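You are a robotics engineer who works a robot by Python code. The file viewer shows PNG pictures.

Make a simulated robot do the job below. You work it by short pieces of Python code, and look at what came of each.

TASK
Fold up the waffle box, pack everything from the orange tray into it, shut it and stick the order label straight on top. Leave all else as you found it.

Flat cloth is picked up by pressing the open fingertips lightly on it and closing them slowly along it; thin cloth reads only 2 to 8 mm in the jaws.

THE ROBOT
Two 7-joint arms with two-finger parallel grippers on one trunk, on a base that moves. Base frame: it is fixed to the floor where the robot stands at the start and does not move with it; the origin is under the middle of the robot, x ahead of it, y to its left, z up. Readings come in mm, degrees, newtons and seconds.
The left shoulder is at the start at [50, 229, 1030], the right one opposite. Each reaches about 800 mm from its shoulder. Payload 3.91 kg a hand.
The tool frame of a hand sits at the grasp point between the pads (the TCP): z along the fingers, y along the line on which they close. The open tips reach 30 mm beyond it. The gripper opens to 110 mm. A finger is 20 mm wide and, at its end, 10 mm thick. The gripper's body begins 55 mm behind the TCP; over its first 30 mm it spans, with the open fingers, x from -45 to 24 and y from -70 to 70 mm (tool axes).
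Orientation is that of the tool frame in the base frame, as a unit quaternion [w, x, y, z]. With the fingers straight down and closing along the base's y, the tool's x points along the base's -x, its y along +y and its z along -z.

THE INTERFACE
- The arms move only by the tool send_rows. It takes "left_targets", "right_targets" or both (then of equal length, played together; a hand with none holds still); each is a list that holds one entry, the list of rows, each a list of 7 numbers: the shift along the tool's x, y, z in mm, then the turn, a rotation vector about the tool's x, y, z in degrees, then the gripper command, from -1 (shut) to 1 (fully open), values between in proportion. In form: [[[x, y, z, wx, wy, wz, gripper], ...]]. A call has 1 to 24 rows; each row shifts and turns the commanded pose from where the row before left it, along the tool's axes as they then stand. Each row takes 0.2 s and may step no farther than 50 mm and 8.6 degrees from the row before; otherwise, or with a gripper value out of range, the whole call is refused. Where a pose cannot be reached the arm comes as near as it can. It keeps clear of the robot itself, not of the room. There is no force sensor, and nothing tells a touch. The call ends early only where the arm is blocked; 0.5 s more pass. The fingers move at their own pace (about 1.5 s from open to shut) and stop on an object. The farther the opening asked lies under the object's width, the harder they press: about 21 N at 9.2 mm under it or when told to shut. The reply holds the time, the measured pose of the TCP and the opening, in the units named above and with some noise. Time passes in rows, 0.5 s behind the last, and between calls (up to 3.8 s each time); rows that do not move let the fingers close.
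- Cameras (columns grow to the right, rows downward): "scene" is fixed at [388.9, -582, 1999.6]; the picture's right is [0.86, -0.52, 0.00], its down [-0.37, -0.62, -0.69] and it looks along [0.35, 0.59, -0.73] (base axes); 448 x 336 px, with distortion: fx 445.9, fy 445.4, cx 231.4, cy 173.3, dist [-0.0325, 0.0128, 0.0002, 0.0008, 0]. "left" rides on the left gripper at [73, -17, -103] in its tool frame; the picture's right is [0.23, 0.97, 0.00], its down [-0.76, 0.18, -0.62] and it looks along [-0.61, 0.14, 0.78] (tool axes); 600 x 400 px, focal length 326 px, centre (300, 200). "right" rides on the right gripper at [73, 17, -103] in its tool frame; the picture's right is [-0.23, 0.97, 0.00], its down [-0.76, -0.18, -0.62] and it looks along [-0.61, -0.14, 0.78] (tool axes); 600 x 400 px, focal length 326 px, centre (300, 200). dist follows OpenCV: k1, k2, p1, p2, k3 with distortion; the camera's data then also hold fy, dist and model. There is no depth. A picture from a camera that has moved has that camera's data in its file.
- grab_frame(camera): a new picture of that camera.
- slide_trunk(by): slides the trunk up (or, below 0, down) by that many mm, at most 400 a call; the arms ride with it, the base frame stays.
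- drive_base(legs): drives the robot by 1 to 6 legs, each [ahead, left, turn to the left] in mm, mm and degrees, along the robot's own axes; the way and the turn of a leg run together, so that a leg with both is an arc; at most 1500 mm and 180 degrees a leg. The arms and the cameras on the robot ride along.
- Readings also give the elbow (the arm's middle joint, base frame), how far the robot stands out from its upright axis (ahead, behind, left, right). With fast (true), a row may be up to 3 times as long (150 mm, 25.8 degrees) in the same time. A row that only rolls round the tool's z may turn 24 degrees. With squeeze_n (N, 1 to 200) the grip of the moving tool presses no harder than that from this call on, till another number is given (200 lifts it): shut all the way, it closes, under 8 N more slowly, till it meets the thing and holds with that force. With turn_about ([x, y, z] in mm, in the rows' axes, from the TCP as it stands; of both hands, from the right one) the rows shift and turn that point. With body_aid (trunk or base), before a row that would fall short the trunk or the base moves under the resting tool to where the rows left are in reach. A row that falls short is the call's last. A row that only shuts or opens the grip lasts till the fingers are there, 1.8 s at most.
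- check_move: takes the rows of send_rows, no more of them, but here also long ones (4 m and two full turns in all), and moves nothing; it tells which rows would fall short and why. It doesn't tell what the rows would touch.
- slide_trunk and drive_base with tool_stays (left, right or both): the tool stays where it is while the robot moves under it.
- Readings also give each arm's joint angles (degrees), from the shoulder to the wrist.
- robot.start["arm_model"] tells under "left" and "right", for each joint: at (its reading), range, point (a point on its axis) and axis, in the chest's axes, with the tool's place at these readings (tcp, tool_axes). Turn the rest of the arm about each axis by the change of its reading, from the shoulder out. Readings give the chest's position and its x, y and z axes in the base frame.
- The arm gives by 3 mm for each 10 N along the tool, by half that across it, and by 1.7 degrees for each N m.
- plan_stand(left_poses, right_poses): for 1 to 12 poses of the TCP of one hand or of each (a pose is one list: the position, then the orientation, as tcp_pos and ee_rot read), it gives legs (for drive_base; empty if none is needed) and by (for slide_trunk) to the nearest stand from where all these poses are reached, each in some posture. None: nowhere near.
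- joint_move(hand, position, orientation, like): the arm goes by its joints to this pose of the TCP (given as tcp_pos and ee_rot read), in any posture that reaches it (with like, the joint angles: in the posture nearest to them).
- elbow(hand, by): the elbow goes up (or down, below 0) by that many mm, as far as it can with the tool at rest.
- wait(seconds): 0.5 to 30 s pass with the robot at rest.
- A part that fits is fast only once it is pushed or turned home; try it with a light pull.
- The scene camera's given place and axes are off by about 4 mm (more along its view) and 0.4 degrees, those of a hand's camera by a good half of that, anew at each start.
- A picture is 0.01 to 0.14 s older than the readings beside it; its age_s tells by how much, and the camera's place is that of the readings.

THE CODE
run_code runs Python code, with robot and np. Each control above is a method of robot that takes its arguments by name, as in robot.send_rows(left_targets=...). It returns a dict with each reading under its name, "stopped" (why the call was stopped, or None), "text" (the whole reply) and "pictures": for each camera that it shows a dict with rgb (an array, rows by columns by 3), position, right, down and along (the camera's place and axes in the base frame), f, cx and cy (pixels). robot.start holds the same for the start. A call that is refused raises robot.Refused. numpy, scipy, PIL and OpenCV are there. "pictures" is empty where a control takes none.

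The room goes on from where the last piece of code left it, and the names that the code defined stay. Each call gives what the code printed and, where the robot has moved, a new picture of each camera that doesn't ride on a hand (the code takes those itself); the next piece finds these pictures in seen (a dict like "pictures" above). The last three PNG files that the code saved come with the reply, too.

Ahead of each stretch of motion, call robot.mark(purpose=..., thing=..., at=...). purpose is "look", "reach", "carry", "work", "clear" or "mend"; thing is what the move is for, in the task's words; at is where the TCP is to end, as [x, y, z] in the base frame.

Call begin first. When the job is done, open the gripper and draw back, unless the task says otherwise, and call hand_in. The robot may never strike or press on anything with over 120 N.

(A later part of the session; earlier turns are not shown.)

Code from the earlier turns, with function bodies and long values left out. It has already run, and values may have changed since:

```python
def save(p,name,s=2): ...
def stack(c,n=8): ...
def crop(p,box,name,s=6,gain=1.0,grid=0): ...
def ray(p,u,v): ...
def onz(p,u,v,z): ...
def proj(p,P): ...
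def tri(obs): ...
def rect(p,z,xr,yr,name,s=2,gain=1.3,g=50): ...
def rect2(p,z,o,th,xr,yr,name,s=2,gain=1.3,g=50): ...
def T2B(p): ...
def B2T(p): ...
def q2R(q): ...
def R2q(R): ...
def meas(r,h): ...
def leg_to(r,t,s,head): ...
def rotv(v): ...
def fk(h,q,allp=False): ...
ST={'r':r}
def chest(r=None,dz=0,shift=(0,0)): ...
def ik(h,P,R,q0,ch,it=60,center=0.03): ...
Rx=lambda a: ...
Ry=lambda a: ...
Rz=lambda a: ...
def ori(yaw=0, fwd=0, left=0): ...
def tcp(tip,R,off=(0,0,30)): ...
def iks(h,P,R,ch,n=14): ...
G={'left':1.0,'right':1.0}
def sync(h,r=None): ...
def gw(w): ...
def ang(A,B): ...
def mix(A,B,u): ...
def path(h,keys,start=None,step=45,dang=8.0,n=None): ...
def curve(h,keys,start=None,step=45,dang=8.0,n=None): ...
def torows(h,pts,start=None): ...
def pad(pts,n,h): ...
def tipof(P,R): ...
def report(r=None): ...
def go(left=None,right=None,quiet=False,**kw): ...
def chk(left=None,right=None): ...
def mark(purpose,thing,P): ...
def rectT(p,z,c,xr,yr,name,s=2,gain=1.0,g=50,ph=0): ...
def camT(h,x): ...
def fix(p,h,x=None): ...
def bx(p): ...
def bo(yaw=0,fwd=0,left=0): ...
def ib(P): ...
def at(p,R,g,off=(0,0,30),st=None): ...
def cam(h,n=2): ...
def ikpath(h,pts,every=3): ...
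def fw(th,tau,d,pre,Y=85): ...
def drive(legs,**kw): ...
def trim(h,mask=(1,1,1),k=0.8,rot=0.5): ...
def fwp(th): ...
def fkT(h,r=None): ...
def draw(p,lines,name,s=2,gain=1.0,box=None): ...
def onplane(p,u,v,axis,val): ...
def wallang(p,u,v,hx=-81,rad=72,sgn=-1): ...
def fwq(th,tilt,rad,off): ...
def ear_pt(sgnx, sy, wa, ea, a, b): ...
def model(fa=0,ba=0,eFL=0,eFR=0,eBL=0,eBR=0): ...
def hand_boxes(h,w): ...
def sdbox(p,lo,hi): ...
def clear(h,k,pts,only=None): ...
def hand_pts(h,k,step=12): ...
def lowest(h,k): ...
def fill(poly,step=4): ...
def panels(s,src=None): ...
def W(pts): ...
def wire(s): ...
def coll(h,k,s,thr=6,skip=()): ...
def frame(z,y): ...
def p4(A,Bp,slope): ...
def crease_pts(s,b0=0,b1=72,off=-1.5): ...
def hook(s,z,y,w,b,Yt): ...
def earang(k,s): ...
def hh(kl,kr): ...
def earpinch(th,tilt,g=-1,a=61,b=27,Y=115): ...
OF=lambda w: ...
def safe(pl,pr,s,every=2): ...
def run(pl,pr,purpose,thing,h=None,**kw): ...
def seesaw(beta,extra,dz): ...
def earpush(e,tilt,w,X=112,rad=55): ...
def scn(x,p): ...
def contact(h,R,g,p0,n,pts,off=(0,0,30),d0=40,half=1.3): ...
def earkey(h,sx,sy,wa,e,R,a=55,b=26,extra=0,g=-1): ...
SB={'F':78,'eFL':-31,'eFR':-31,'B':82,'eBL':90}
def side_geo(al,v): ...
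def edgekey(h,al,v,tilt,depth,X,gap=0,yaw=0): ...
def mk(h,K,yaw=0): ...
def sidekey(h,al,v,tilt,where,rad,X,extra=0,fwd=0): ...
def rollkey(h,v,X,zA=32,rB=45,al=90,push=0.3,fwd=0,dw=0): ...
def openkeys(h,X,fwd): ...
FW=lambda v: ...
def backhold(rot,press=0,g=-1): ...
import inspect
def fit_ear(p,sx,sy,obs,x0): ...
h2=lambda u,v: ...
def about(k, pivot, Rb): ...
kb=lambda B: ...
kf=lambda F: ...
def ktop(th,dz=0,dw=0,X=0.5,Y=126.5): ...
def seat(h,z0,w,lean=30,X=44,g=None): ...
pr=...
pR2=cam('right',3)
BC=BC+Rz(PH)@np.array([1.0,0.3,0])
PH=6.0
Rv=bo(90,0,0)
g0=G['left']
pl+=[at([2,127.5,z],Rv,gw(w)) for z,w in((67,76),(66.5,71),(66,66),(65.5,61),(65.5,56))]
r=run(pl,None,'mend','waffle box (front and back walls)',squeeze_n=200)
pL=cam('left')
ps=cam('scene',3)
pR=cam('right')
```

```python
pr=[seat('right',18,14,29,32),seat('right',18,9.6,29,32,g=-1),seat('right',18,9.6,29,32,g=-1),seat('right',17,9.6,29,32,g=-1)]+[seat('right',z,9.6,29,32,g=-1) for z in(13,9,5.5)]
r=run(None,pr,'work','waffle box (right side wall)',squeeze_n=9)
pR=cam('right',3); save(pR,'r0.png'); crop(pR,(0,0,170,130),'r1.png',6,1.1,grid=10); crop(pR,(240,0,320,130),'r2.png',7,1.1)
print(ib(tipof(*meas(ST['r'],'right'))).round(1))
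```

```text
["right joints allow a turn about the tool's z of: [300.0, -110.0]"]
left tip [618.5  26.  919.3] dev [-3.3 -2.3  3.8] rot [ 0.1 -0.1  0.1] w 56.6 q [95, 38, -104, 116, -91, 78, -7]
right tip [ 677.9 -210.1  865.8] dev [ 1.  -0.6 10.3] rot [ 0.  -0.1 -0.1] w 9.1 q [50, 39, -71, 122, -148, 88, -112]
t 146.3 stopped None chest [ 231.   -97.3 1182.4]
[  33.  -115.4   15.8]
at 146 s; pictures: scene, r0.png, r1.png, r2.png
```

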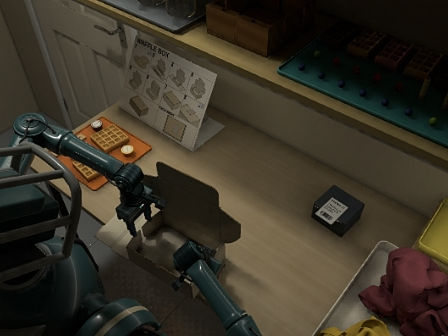

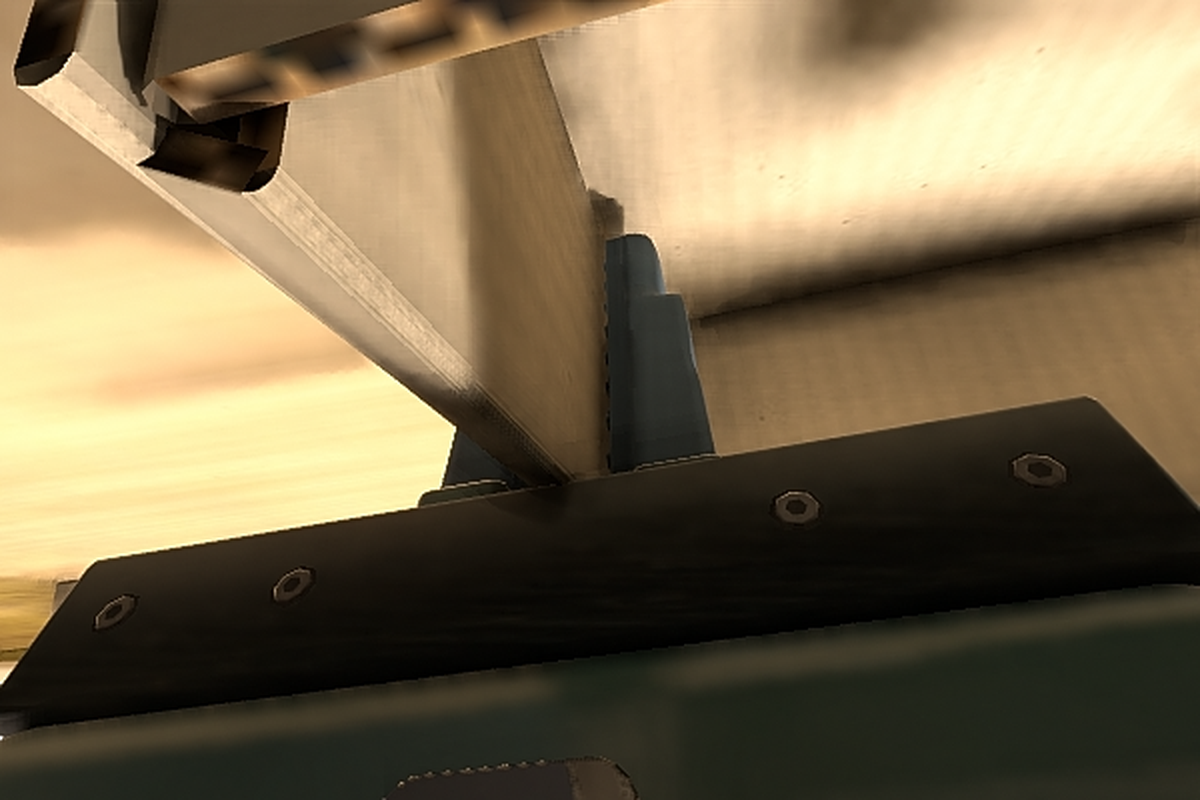

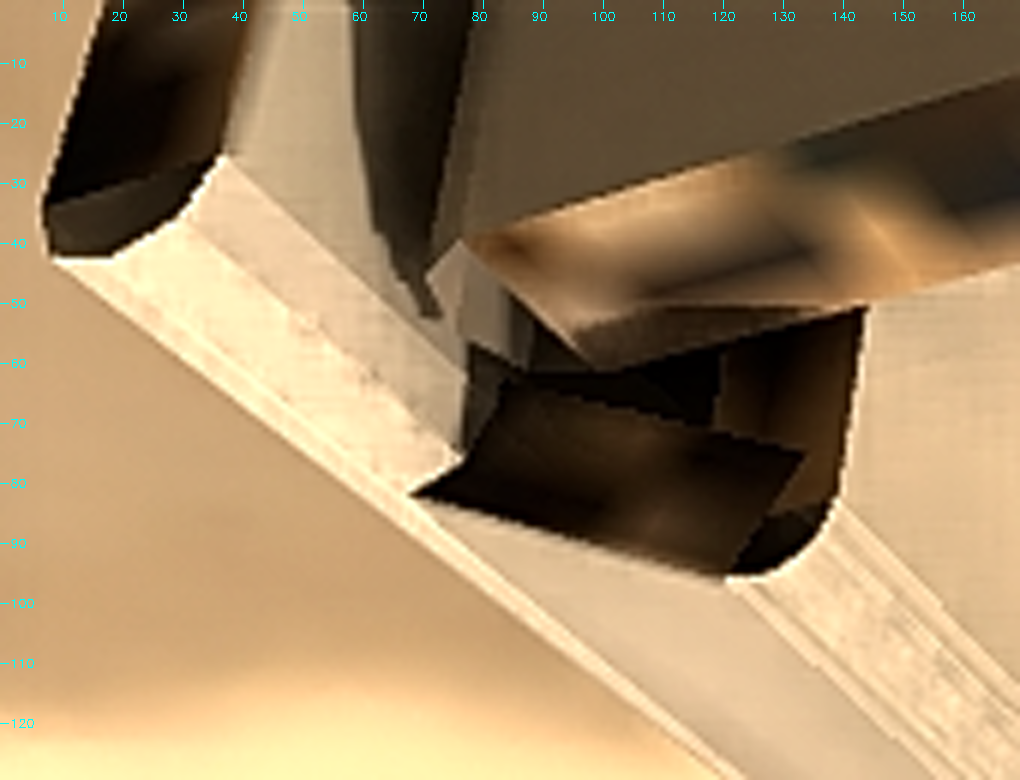

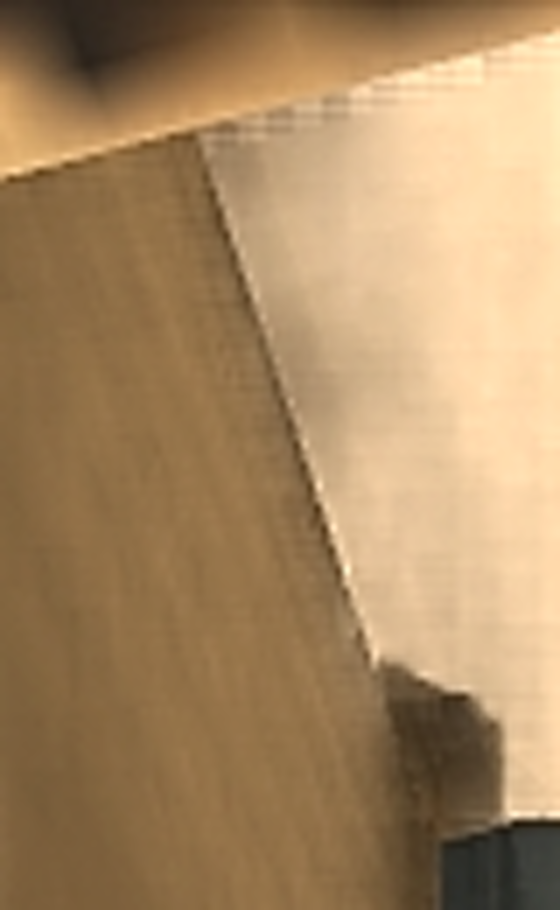

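```python
def rb(p,u,v):
    o,d=ray(p,u,v); return ib(B2T(o)),Rz(-PH)@B2T(d)
def seg(p,a,b,e,t):
    o,d1=rb(p,*a); _,d2=rb(p,*b); x,*_=np.linalg.lstsq(np.c_[-d1,d2],t*np.array(e,float),rcond=None)
    return (o+d1*x[0]).round(1),(o+d2*x[1]).round(1),np.linalg.norm(-d1*x[0]+d2*x[1]-t*np.array(e)).round(2)
print('cam',rb(pR,0,0)[0].round(1))
for t in(2.4,2.6,3.0):
    print('t',t,'outer top',seg(pR,(6.5,33.7),(37,25),(0,1,0),t))
    print('   front top',seg(pR,(76.5,39),(98.5,61),(1,0,0),t))
for X in(-73,-72,-71,-70):
    q=[onplane(pR,*uv,0,X)[1:] for uv in[(68,82),(83.5,62.5),(120.5,96),(133.5,75)]]
    print(X,[a.tolist() for a in q],'H1',(q[0]+q[1])/2,'H2',(q[2]+q[3])/2,'t',np.linalg.norm(q[2]-q[3]).round(2))
for Y in(-117,-116,-115): print('ear',Y,[onplane(pR,*uv,1,Y).tolist() for uv in[(70.5,45),(77,56),(87,60)]])
for z in(2.6,5,7): print('foot',z,[onplane(pR,*uv,2,z).tolist() for uv in[(268,19),(293,95)]])
```

```text
cam [-93.5 -97.1  96.5]
t 2.4 outer top (array([ -81.2, -117.7,   75.4]), array([ -81.2, -115.3,   75.4]), np.float64(0.02))
   front top (array([ -77.4, -116.4,   72.1]), array([ -75. , -116.5,   72.1]), np.float64(0.03))
t 2.6 outer top (array([ -80.2, -119.4,   73.7]), array([ -80.2, -116.8,   73.7]), np.float64(0.02))
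   front top (array([ -76., -118.,   70.]), array([ -73.4, -118.1,   70. ]), np.float64(0.03))
t 3.0 outer top (array([ -78.2, -122.8,   70.1]), array([ -78.1, -119.8,   70.1]), np.float64(0.02))
   front top (array([ -73.3, -121.3,   65.9]), array([ -70.3, -121.3,   66. ]), np.float64(0.03))
-73 [[-121.6, 71.2], [-120.2, 69.1], [-115.5, 74.7], [-114.4, 72.5]] H1 [-120.9    70.15] H2 [-114.95   73.6 ] t 2.46
-72 [[-122.8, 70.0], [-121.4, 67.8], [-116.4, 73.6], [-115.3, 71.3]] H1 [-122.1   68.9] H2 [-115.85   72.45] t 2.55
-71 [[-124.0, 68.7], [-122.5, 66.4], [-117.3, 72.5], [-116.1, 70.2]] H1 [-123.25   67.55] H2 [-116.7    71.35] t 2.59
-70 [[-125.2, 67.5], [-123.6, 65.1], [-118.2, 71.4], [-116.9, 69.0]] H1 [-124.4   66.3] H2 [-117.55   70.2 ] t 2.73
ear -117 [[-77.3, -117.0, 72.5], [-76.6, -117.0, 72.9], [-75.6, -117.0, 72.4]]
ear -116 [[-78.1, -116.0, 73.7], [-77.4, -116.0, 74.1], [-76.5, -116.0, 73.6]]
ear -115 [[-78.9, -115.0, 74.9], [-78.3, -115.0, 75.3], [-77.4, -115.0, 74.8]]
foot 2.6 [[-21.1, -111.5, 2.6], [16.0, -111.6, 2.6]]
foot 5 [[-23.0, -111.1, 5.0], [13.2, -111.3, 5.0]]
foot 7 [[-24.5, -110.8, 7.0], [10.9, -111.0, 7.0]]
at 146 s; pictures: none, as the robot has not moved
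```

```python
pr=[seat('right',12,9.6,29,32,g=-1),seat('right',18,9.6,29,32,g=-1),seat('right',18,17,29,32),seat('right',18,17,29,32),seat('right',14,17,29,32),seat('right',10,17,29,32)]
r=run(None,pr,'work','waffle box (right side wall)',squeeze_n=200)
print(ib(tipof(*meas(ST['r'],'right'))).round(1))
pR=cam('right',3); save(pR,'r0.png'); crop(pR,(0,0,170,130),'r1.png',6,1.1,grid=10)
```

```text
["right joints allow a turn about the tool's z of: [300.0, -110.0]"]
left tip [618.7  25.6 919.4] dev [-3.2 -2.6  3.9] rot [-0.1 -0.2  0.1] w 56.8 q [95, 38, -104, 116, -91, 78, -6]
right tip [ 677.  -205.9  866.3] dev [ 0.4 -0.2  6.3] rot [ 0.1 -0.2 -0.1] w 18.0 q [50, 38, -72, 122, -148, 88, -111]
t 147.8 stopped None chest [ 231.4  -98.8 1182. ]
[  32.5 -111.2   16.3]
at 148 s; pictures: scene, r0.png, r1.png
```

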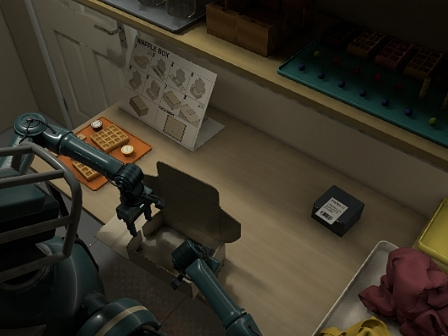

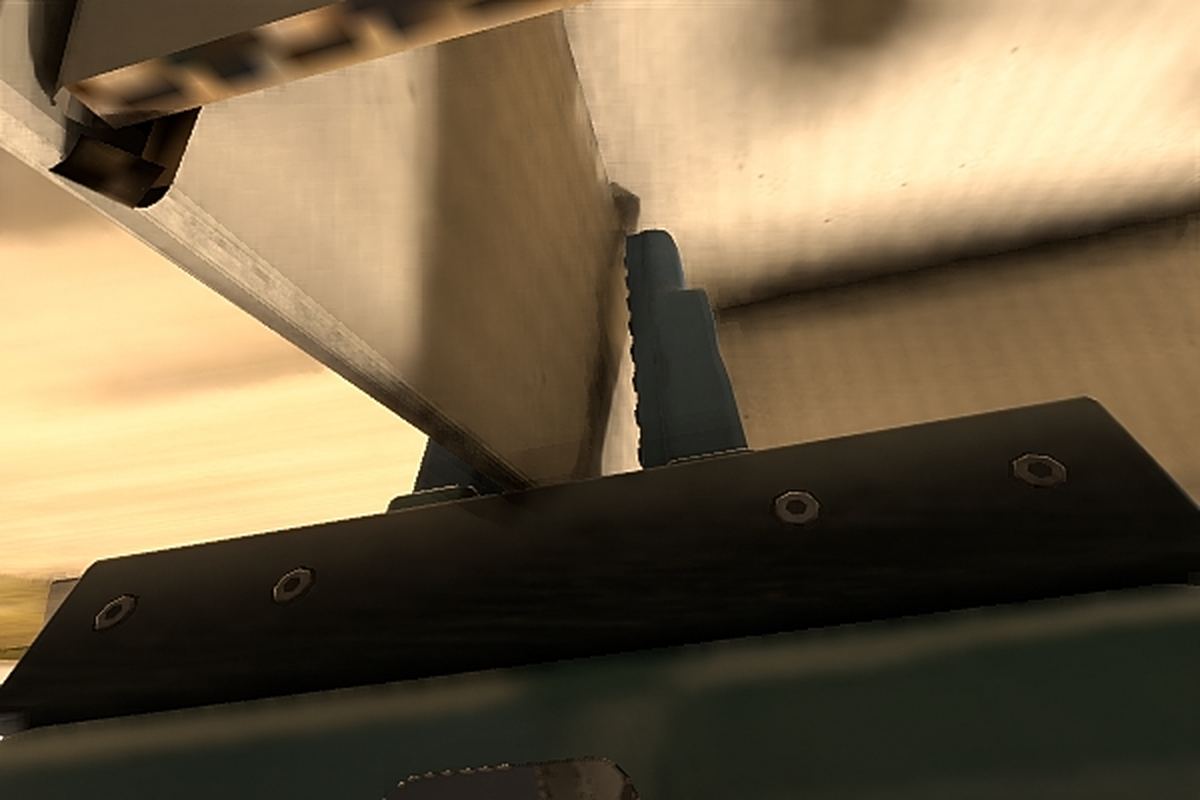

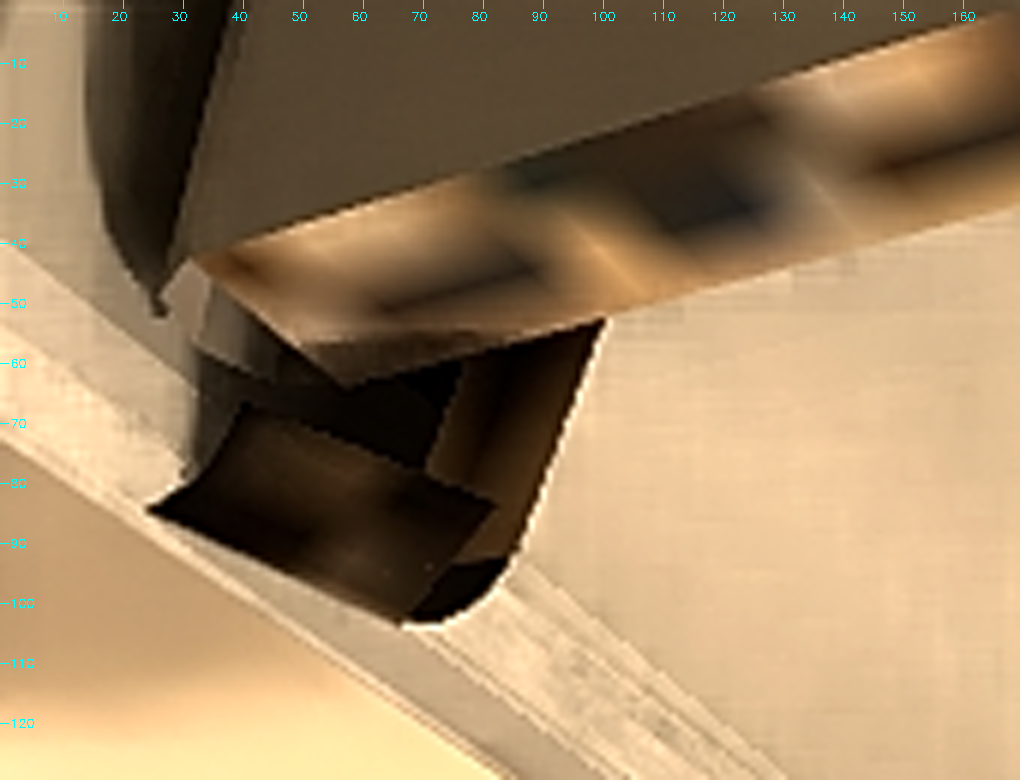

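```python
ps_=[robot.grab_frame(camera='right')['pictures']['right']['rgb'].astype(float) for i in range(12)]
A_=np.mean(ps_,0)
c=(255*(A_[20:120,10:110]/255)**0.38).clip(0,255).astype(np.uint8)
crop(np.pad(c,((20,0),(10,0),(0,0))),(10,20,110,120),'r1.png',10,1.0,grid=10)
```

```text
at 148 s; pictures: r1.png
```

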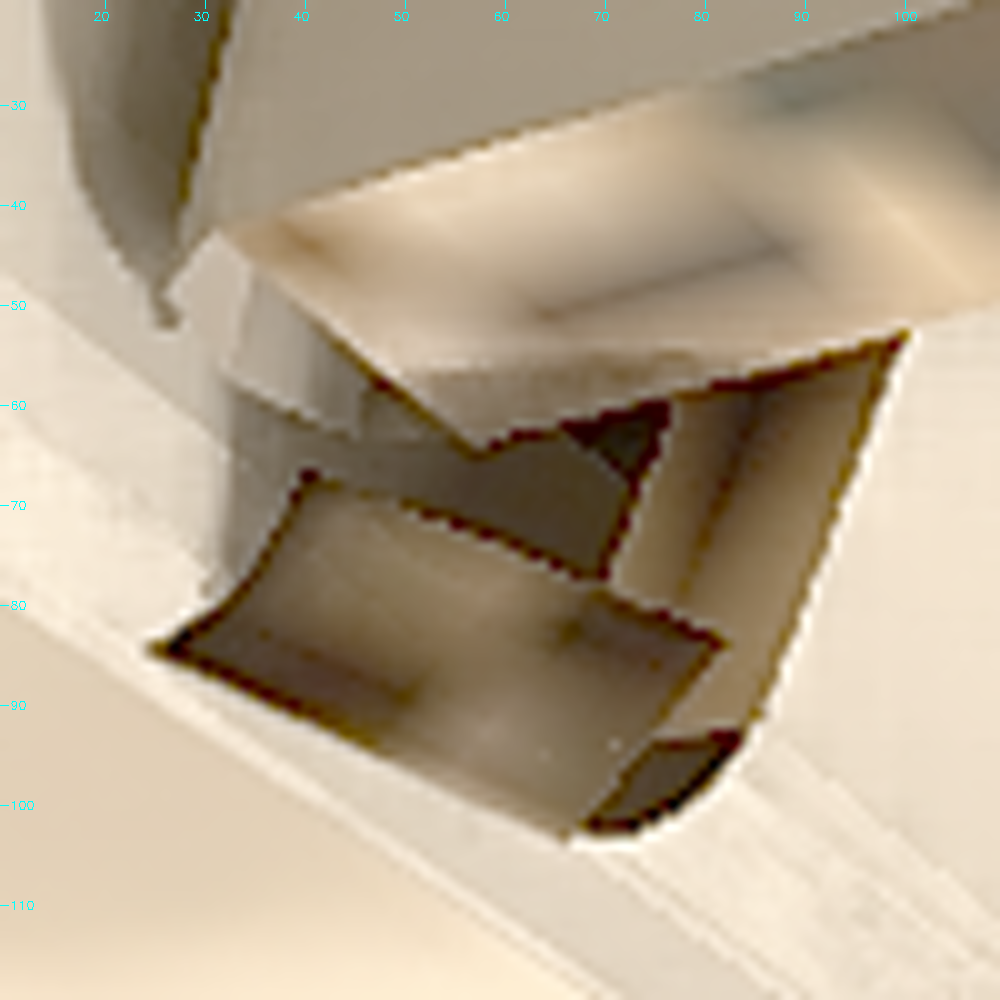

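```python
def strip(p,pts):
    q=[onplane(p,*uv,0,-75.6)[1:] for uv in pts]; d=q[1]-q[0]; return round(float(np.degrees(np.arctan2(d[1],d[0]))),1),q
print(strip(pR,[(24.5,84.3),(66.5,103.5)]))
pr=[seat('right',z,17,29,32) for z in(6,2.5)]
r=run(None,pr,'work','waffle box (right side wall)')
print(ib(tipof(*meas(ST['r'],'right'))).round(1))
pR=cam('right',3); save(pR,'r0.png'); crop(pR,(0,0,170,130),'r1.png',6,1.1,grid=10)
```

```text
(34.8, [array([-115.3,   76. ]), array([-110.7,   79.2])])
["right joints allow a turn about the tool's z of: [300.0, -110.0]"]
left tip [618.5  25.6 919.5] dev [-3.4 -2.6  4. ] rot [-0.2 -0.3  0.1] w 56.7 q [95, 38, -104, 116, -92, 78, -6]
right tip [ 677.  -205.3  862.9] dev [ 0.6  0.6 10.5] rot [-0.   0.2 -0.2] w 18.7 q [50, 38, -72, 121, -148, 88, -111]
t 148.4 stopped None chest [ 231.3  -97.8 1181.9]
[  32.6 -110.5   12.9]
at 148 s; pictures: scene, r0.png, r1.png
```

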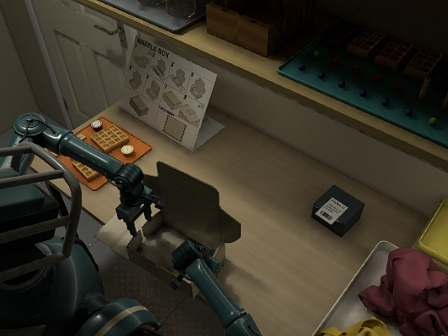

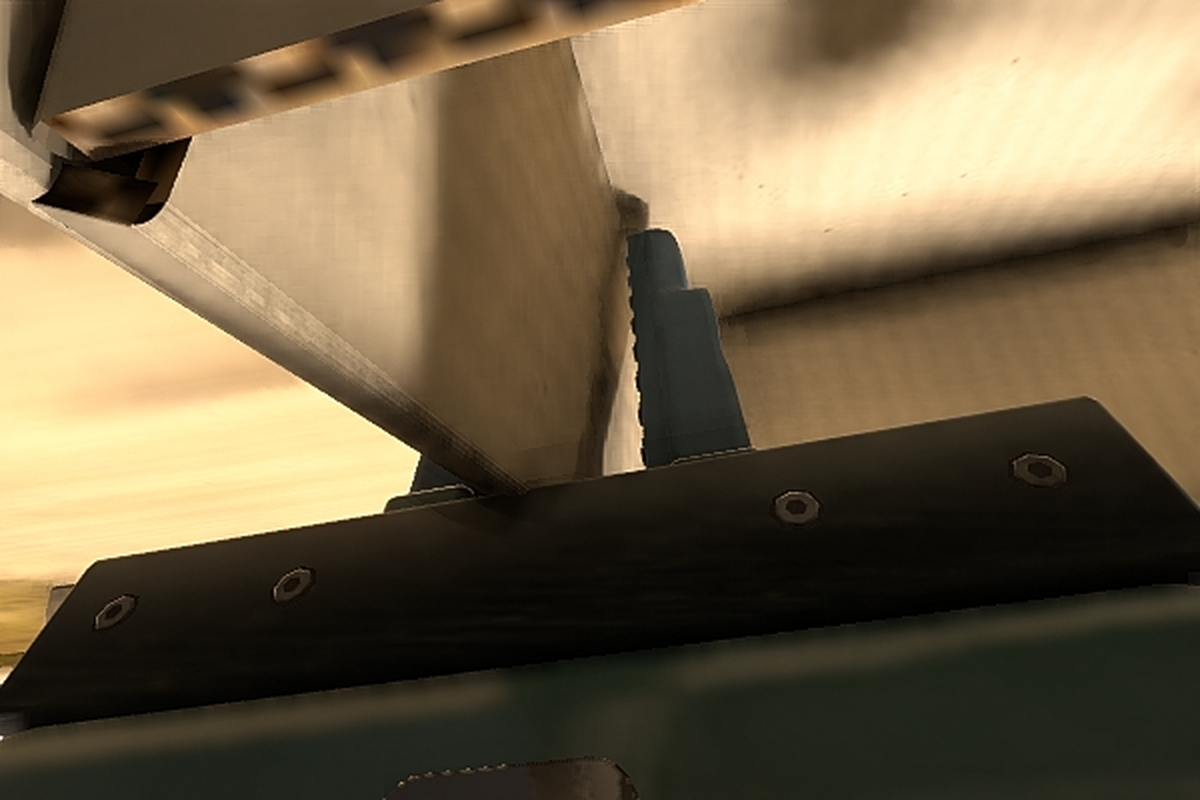

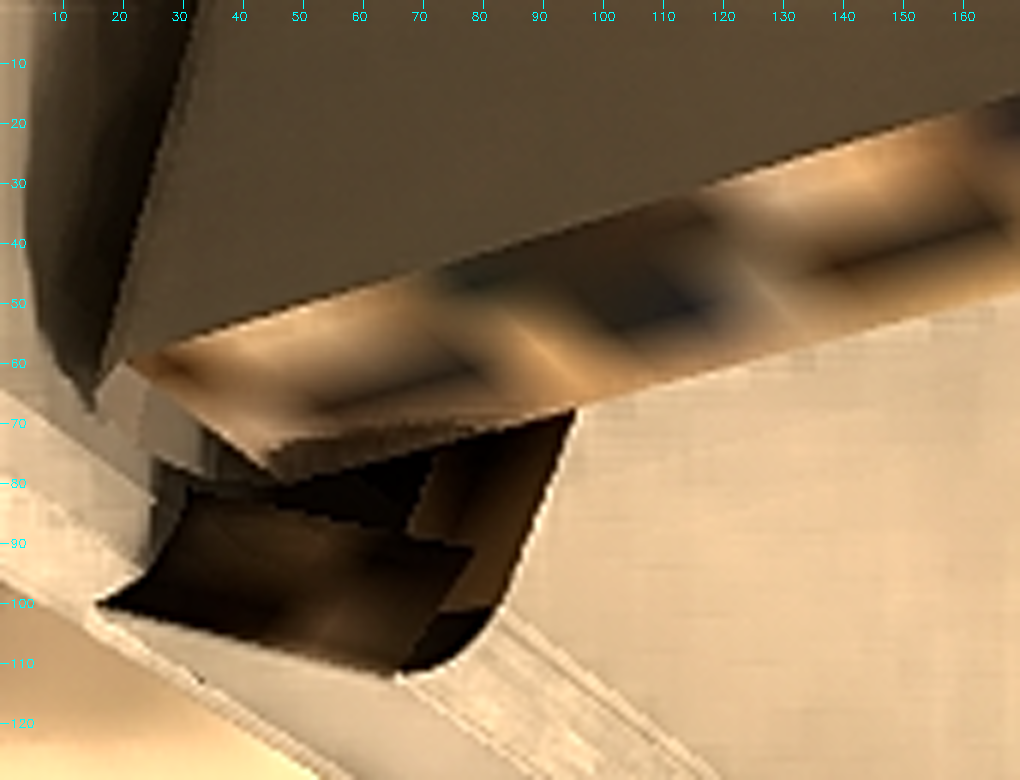

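```python
print(strip(pR,[(15.5,100.3),(65.5,112.3)]))
pr=[seat('right',2.5,13,29,32),seat('right',2,10,29,32,g=gw(8)),seat('right',1.5,10,29,32,g=gw(4)),seat('right',1,10,29,32,g=gw(4))]
r=run(None,pr,'work','waffle box (right side wall)')
print(ib(tipof(*meas(ST['r'],'right'))).round(1))
pR=cam('right',3); save(pR,'r0.png'); crop(pR,(0,20,170,150),'r1.png',6,1.1,grid=10)
```

```text
(26.6, [array([-116.3,   75.5]), array([-111.1,   78.1])])
["right joints allow a turn about the tool's z of: [300.0, -110.0]"]
left tip [618.4  25.6 919.5] dev [-3.5 -2.6  4. ] rot [-0.  -0.3  0.1] w 56.4 q [95, 38, -104, 116, -91, 78, -7]
right tip [ 676.9 -209.1  862.6] dev [ 0.4  0.2 11.8] rot [ 0.   0.7 -0.2] w 9.1 q [50, 39, -71, 121, -147, 88, -112]
t 149.2 stopped None chest [ 231.4  -98.1 1181.7]
[  32.1 -114.4   12.6]
at 149 s; pictures: scene, r0.png, r1.png
```

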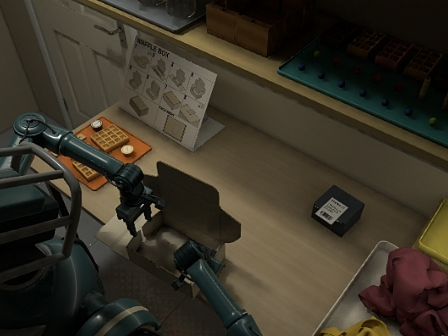

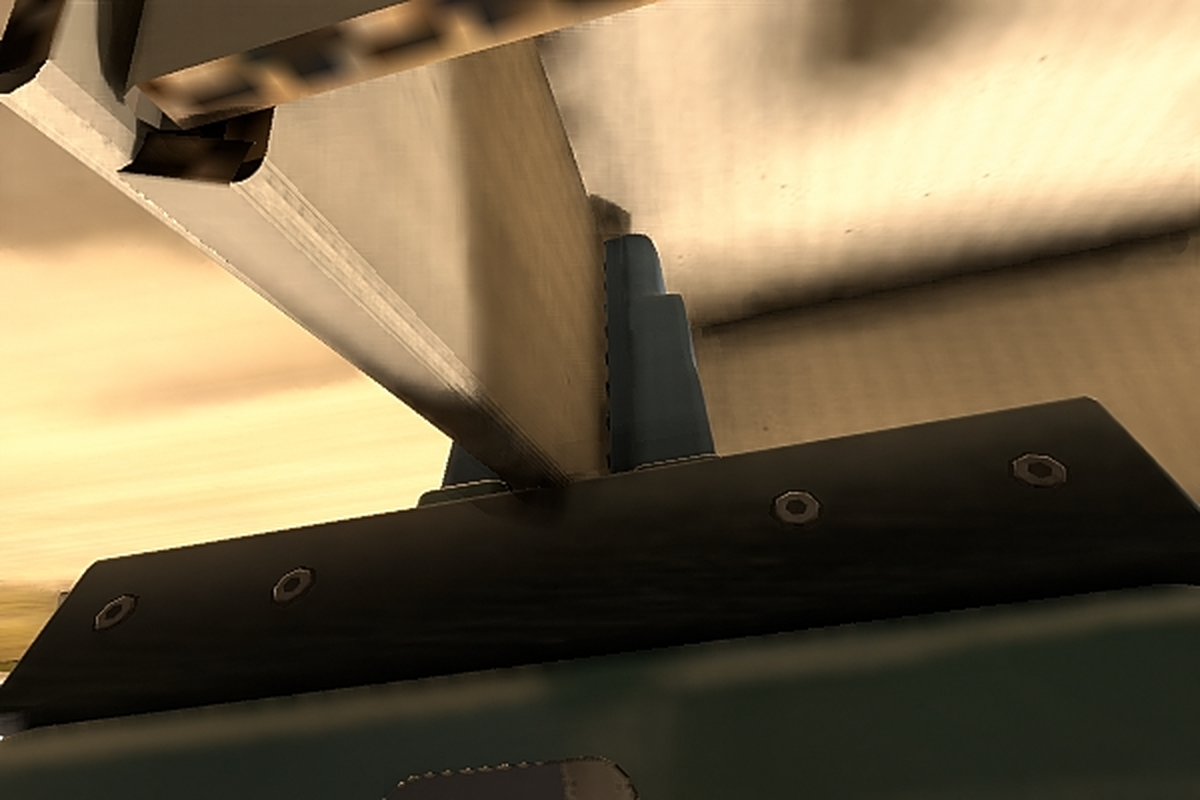

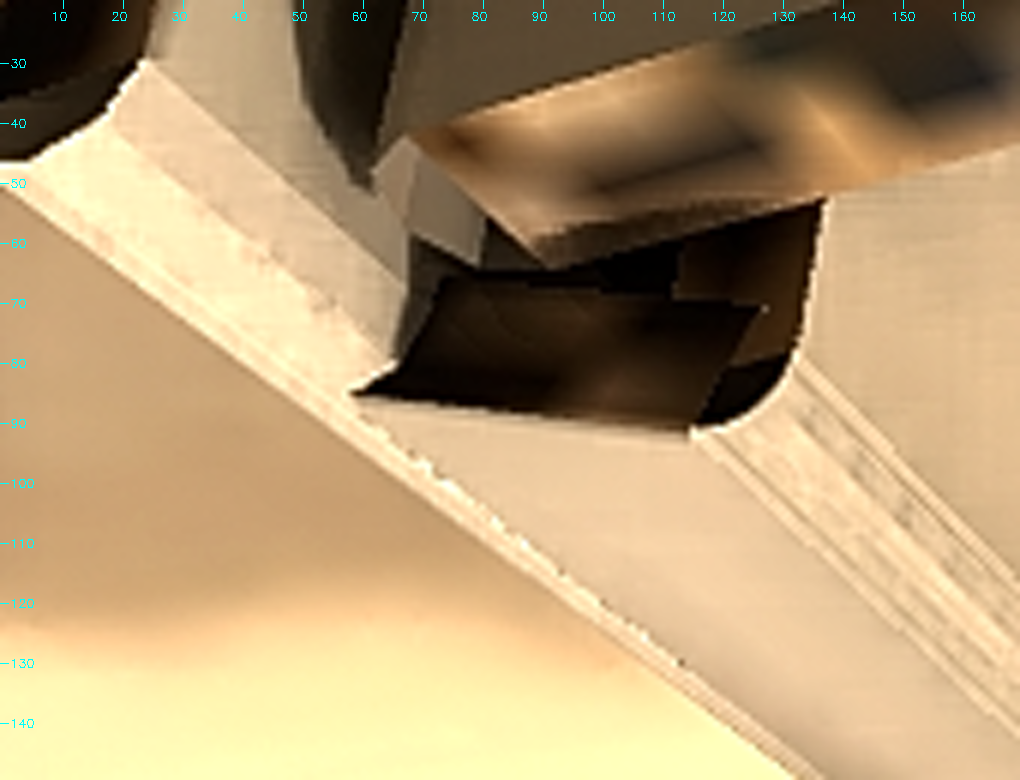

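```python
print(strip(pR,[(58,85),(114.5,92.5)]))
pr=[seat('right',-1,10,29,32,g=gw(4)),seat('right',-3.5,10,29,32,g=gw(4))]
r=run(None,pr,'work','waffle box (right side wall)')
print(ib(tipof(*meas(ST['r'],'right'))).round(1))
pR=cam('right',3); save(pR,'r0.png'); crop(pR,(0,20,170,150),'r1.png',6,1.1,grid=10)
```

```text
(24.0, [array([-116.9,   75.2]), array([-111.5,   77.6])])
["right joints allow a turn about the tool's z of: [300.0, -110.0]"]
left tip [618.1  25.6 919.6] dev [-3.8 -2.6  4.1] rot [-0.  -0.3  0.1] w 56.4 q [95, 38, -104, 116, -92, 78, -6]
right tip [ 677.  -208.9  862.4] dev [ 0.5  0.4 16.1] rot [ 0.   0.7 -0.1] w 9.2 q [50, 39, -71, 121, -147, 88, -112]
t 149.8 stopped None chest [ 230.2  -98.6 1181.2]
[  32.2 -114.2   12.4]
at 150 s; pictures: scene, r0.png, r1.png
```

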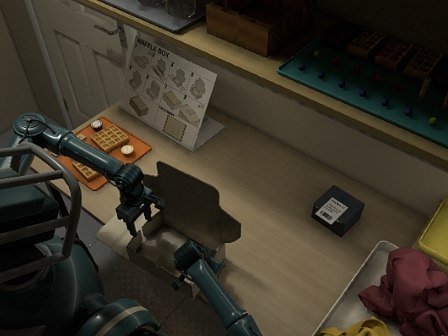

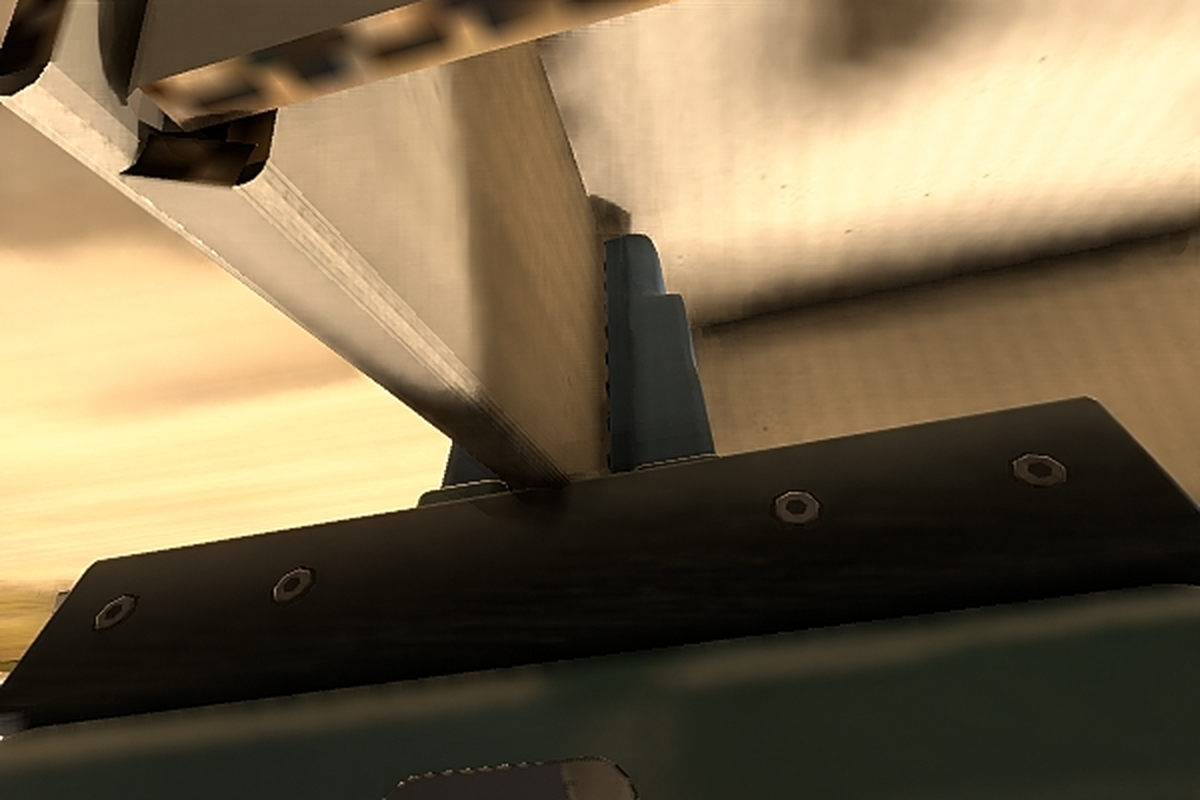

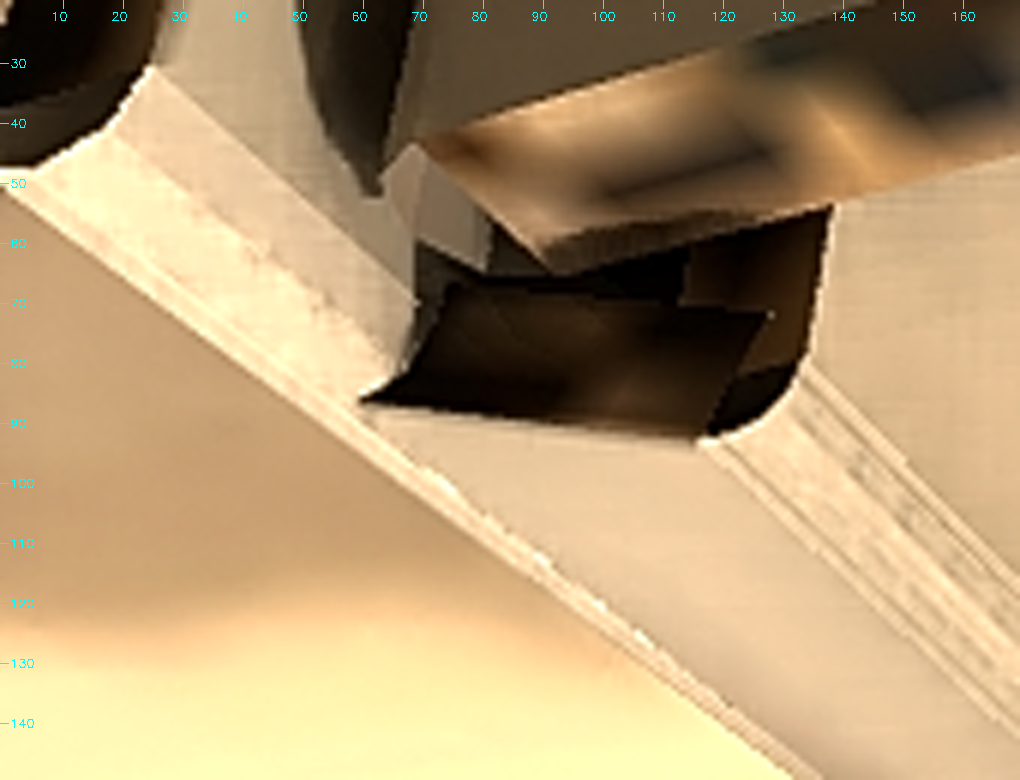

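```python
pr=[seat('right',6,10,29,32,g=gw(4)),seat('right',14,10,29,32,g=gw(4)),seat('right',17.5,14,29,32),seat('right',18,16,29,32,g=gw(19))]
r=run(None,pr,'work','waffle box (right side wall, check that it holds)')
print(ib(tipof(*meas(ST['r'],'right'))).round(1))
pR=cam('right',3); save(pR,'r0.png'); crop(pR,(0,0,170,130),'r1.png',6,1.1,grid=10)
```

```text
["right joints allow a turn about the tool's z of: [310.0, -110.0]"]
left tip [618.2  25.9 919.6] dev [-3.5 -2.4  4.1] rot [ 0.1 -0.1 -0. ] w 56.8 q [95, 38, -104, 116, -91, 78, -6]
right tip [ 676.9 -205.   868.2] dev [0.4 1.3 0.2] rot [ 0.  -0.  -0.1] w 19.6 q [50, 38, -72, 122, -147, 89, -111]
t 150.8 stopped None chest [ 232.1  -98.3 1181.4]
[  32.5 -110.3   18.2]
at 151 s; pictures: scene, r0.png, r1.png
```

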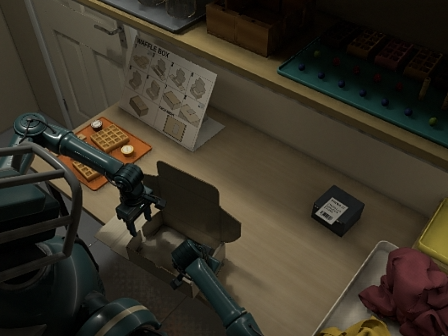

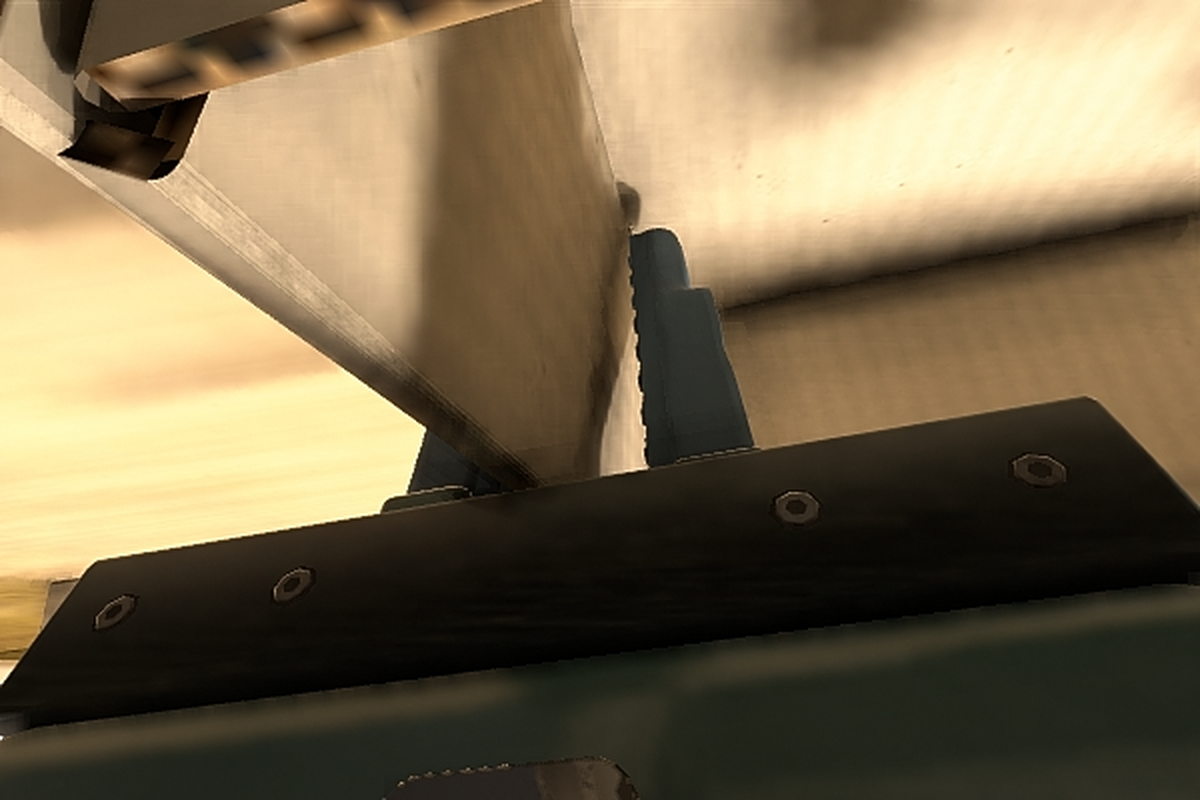

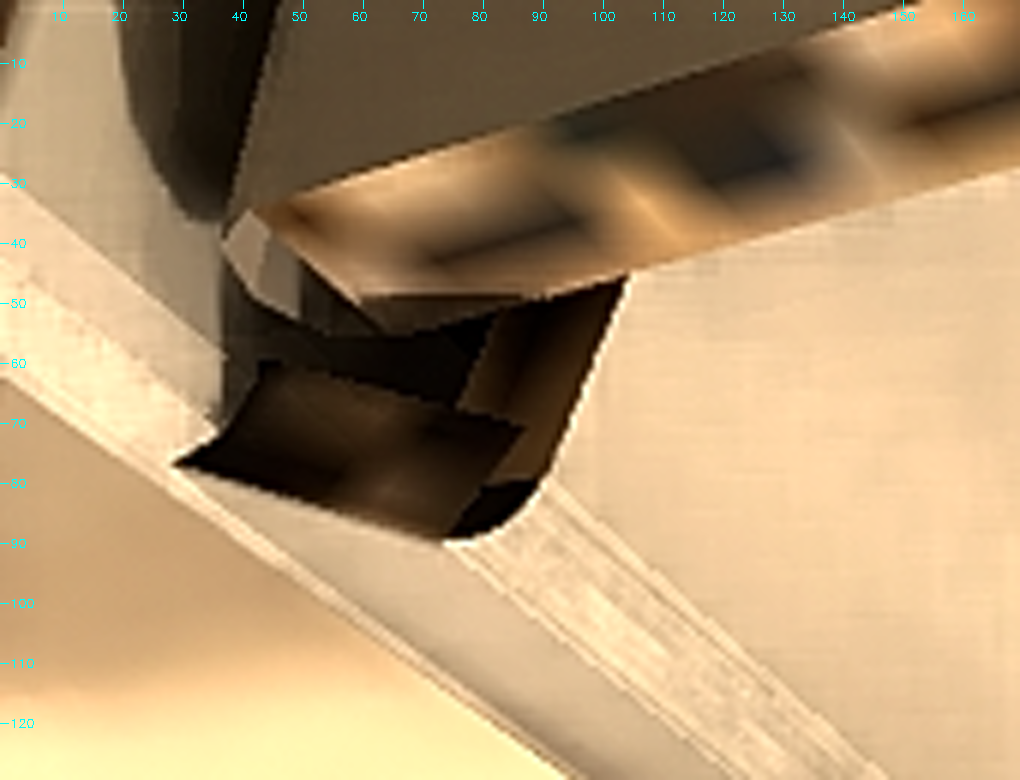

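```python
import itertools,time
SB.update(F=91,B=90,lid=0,iR=180,oR=90,eFL=80,eBL=80)
PN={k:W(v) for k,v in panels(SB).items()}
obs=np.vstack([PN[k] for k in('lid','wR','wL','tuck','B','F')])
def pkey(XL,yaw,fwd,tilt,z=77.5,Y=-106): return at([XL,Y,z],bo(yaw,fwd,tilt),-1)
res=[]; t0=time.time()
for XR,lean in((32,29),(12,30),(-10,32)):
    kr=seat('right',19,9.6,lean,XR,g=gw(9.6)); best=[]
    for XL,yaw,fwd,tilt in itertools.product((30,40,50,58),(-75,-50,-25,0,25,50,75),(0,8,16),(0,-10,-20,-30)):
        if XL<XR-5: continue
        kl=pkey(XL,yaw,fwd,tilt); c1=hh(kl,kr)
        if c1<0: continue
        c2=min(clear('left',kl,obs[::3]).values()); best.append((round(min(c1,c2),1),c1,c2,XL,yaw,fwd,tilt))
    best.sort(reverse=True); print(XR,best[:6]); print('  small tilt',[b for b in best if b[-1]>=-10][:4],round(time.time()-t0))
```

```text
32 [(-21.6, 2.8, -21.6, 50, -25, 0, -30), (-21.6, 0.3, -21.6, 50, -25, 0, -20), (-27.5, 9.8, -27.5, 58, -25, 0, -30), (-27.6, 2.5, -27.6, 58, -25, 0, -20)]
  small tilt [] 1
12 [(-10.2, 0.9, -10.2, 40, -25, 8, -30), (-13.7, 0.3, -13.7, 30, -25, 0, -20), (-14.6, 5.5, -14.6, 30, -25, 0, -30), (-16.8, 9.3, -16.8, 50, -25, 8, -30), (-19.2, 14.2, -19.2, 40, -25, 0, -30), (-19.3, 7.2, -19.3, 40, -25, 0, -20)]
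  small tilt [(-21.0, 3.6, -21.0, 50, 25, 0, 0), (-21.9, 6.2, -21.9, 50, 25, 0, -10), (-22.0, 2.8, -22.0, 58, 0, 0, 0), (-22.0, 1.9, -22.0, 58, 0, 0, -10)] 2
-10 [(4.4, 4.4, 6.0, 30, 0, 0, -30), (4.0, 4.0, 6.0, 30, 0, 0, 0), (3.2, 3.2, 6.0, 30, 0, 0, -20), (3.0, 3.0, 6.0, 30, 0, 0, -10), (-0.4, 4.8, -0.4, 40, -25, 16, -30), (-1.5, 1.1, -1.5, 50, 0, 8, -30)]
  small tilt [(4.0, 4.0, 6.0, 30, 0, 0, 0), (3.0, 3.0, 6.0, 30, 0, 0, -10), (-4.0, 12.5, -4.0, 40, 0, 0, 0), (-4.0, 11.5, -4.0, 40, 0, 0, -10)] 4
at 151 s; pictures: none, as the robot has not moved
```

```python
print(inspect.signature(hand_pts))
obs=np.vstack([PN[k] for k in('lid','wR','wL','tuck','B','F','eFL','eBL','base')])
def pkey(XL,tilt,yw=0,z=77.5,Y=-114.5,h='left'):
    # lower tip edge of the closed fingers at (XL,Y,z); camera on the upper side
    sg=1 if h=='left' else -1
    R=Rz(PH)@Rz(yw*sg)@ori(90*sg,0,-tilt*sg); lo=-np.sign((R[2,0]))
    return at([XL,Y*sg,z],R,-1,(10*lo,0,30))
for XR,lean,z0 in((32,3,22),(32,3,30),(32,6,26)):
    kr=seat('right',z0,9.6,lean,XR,g=gw(9.6)); best=[]
    for XL,tilt,yw in itertools.product((-35,-25,-15,-5,5),(45,55,65,75,82),(-10,0,10,20)):
        kl=pkey(XL,tilt,yw); c1=hh(kl,kr)
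        if c1<0: continue
        c2=min(clear('left',kl,obs[::2]).values()); best.append((round(min(c1,c2),1),c1,c2,XL,tilt,yw))
    best.sort(reverse=True); print(XR,lean,z0,best[:8],coll('right',kr,SB,thr=15).get('lid'))
for tilt in(55,65,75):
    k=pkey(-15,tilt); q,e,m=ik('left',k[0],k[1],ST['r']['left_joint angles'],chest()); print(tilt,q.round(0),round(e,1),m.min().round(0),(Rz(-PH)@k[1]).round(2)[:,[0,2]].T.tolist())
```

```text
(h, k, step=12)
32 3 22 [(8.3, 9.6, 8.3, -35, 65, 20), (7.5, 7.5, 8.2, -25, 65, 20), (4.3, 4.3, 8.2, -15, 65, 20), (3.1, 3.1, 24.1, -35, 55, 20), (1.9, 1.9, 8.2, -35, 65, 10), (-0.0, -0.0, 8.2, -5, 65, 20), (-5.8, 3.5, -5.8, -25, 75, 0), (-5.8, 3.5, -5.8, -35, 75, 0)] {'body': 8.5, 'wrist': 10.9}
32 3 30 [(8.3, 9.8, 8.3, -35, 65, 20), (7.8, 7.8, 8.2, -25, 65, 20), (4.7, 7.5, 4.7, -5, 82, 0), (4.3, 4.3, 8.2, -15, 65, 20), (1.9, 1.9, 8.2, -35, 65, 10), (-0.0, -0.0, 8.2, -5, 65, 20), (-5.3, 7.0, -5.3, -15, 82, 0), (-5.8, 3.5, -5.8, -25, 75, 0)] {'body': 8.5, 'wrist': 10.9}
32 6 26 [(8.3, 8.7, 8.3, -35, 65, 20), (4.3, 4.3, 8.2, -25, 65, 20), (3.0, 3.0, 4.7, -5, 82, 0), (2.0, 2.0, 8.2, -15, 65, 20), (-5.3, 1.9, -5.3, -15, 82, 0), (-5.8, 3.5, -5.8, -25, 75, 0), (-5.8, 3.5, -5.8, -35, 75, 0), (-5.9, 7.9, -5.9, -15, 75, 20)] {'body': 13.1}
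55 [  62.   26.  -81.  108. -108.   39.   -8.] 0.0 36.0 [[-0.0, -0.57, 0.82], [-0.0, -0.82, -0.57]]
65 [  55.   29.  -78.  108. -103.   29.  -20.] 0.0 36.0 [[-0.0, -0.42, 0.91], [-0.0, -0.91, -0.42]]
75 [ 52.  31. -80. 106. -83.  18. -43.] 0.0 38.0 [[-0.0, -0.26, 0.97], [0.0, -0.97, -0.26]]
at 151 s; pictures: none, as the robot has not moved
```

```python
pr=path('right',[seat('right',22,15,3,32),seat('right',22,9.6,3,32,g=-1)]); pr+=[pr[-1]]*2
r=run(None,pr,'work','waffle box (right side wall)',squeeze_n=10)
kq=pkey(-30,65,20,z=87,Y=-110)
pl=curve('left',[at([0,127,80],Rv,G['left']),at([-6,95,100],bo(93,0,-12),-1),at([-26,-30,104],Rz(PH)@Rz(15)@ori(90,0,-52),-1),kq])
safe(pl,None,SB,1); print(ikpath('left',pl)); chk(pl)
```

```text
["right joints allow a turn about the tool's z of: [300.0, -50.0]"]
left tip [618.7  25.5 919.8] dev [-3.1 -2.8  4.3] rot [ 0.1 -0.3 -0. ] w 56.5 q [95, 38, -104, 116, -92, 78, -6]
right tip [ 677.6 -207.8  871.1] dev [ 0.8  2.  -0.9] rot [-0.7  0.1  0.2] w 9.7 q [57, 30, -66, 103, -119, 101, -122]
t 152.7 stopped None chest [ 232.9  -99.2 1182.8]
rows 10 hand-hand 13.0 low {'left': 87.0, 'right': 1000000000.0} near {}
(np.float64(13.7), array([  22.,   16.,  -52.,  122., -149.,   54.,    1.]))
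10 rows: every row is in reach
at 153 s; pictures: scene
```

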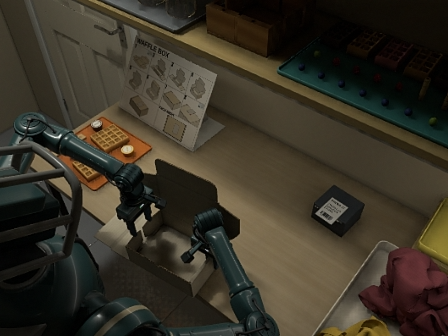

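```python
r=run(pl,None,'reach','waffle box (top of the right inner wall)')
pL=cam('left',3); ps=cam('scene',3); pR=cam('right')
draw(pL,wire(SB),'l.png',2); save(pL,'l0.png')
draw(ps,wire(SB),'s.png',5,1.8,(80,130,280,320))
P,R=meas(r,'left'); print(ib(P+R@np.array([-10,0,30])).round(1),ib(tipof(*meas(r,'right'))).round(1))
```

```text
["left joints allow a turn about the tool's z of: [220.0, -160.0]"]
left tip [ 613.1 -214.9  947.7] dev [-3.4  0.3  1.7] rot [-0.1  0.1 -0.2] w 0.1 q [54, 28, -84, 122, -161, 40, 42]
right tip [ 678.  -207.6  872.1] dev [1.1 2.  0.1] rot [-0.2  0.1  0.1] w 8.7 q [57, 30, -65, 103, -119, 100, -122]
t 155.2 stopped None chest [ 232.7  -98.1 1183. ]
[ -33.4 -109.4   88.7] [  33.3 -113.    22.1]
at 155 s; pictures: scene, l.png, l0.png, s.png
```

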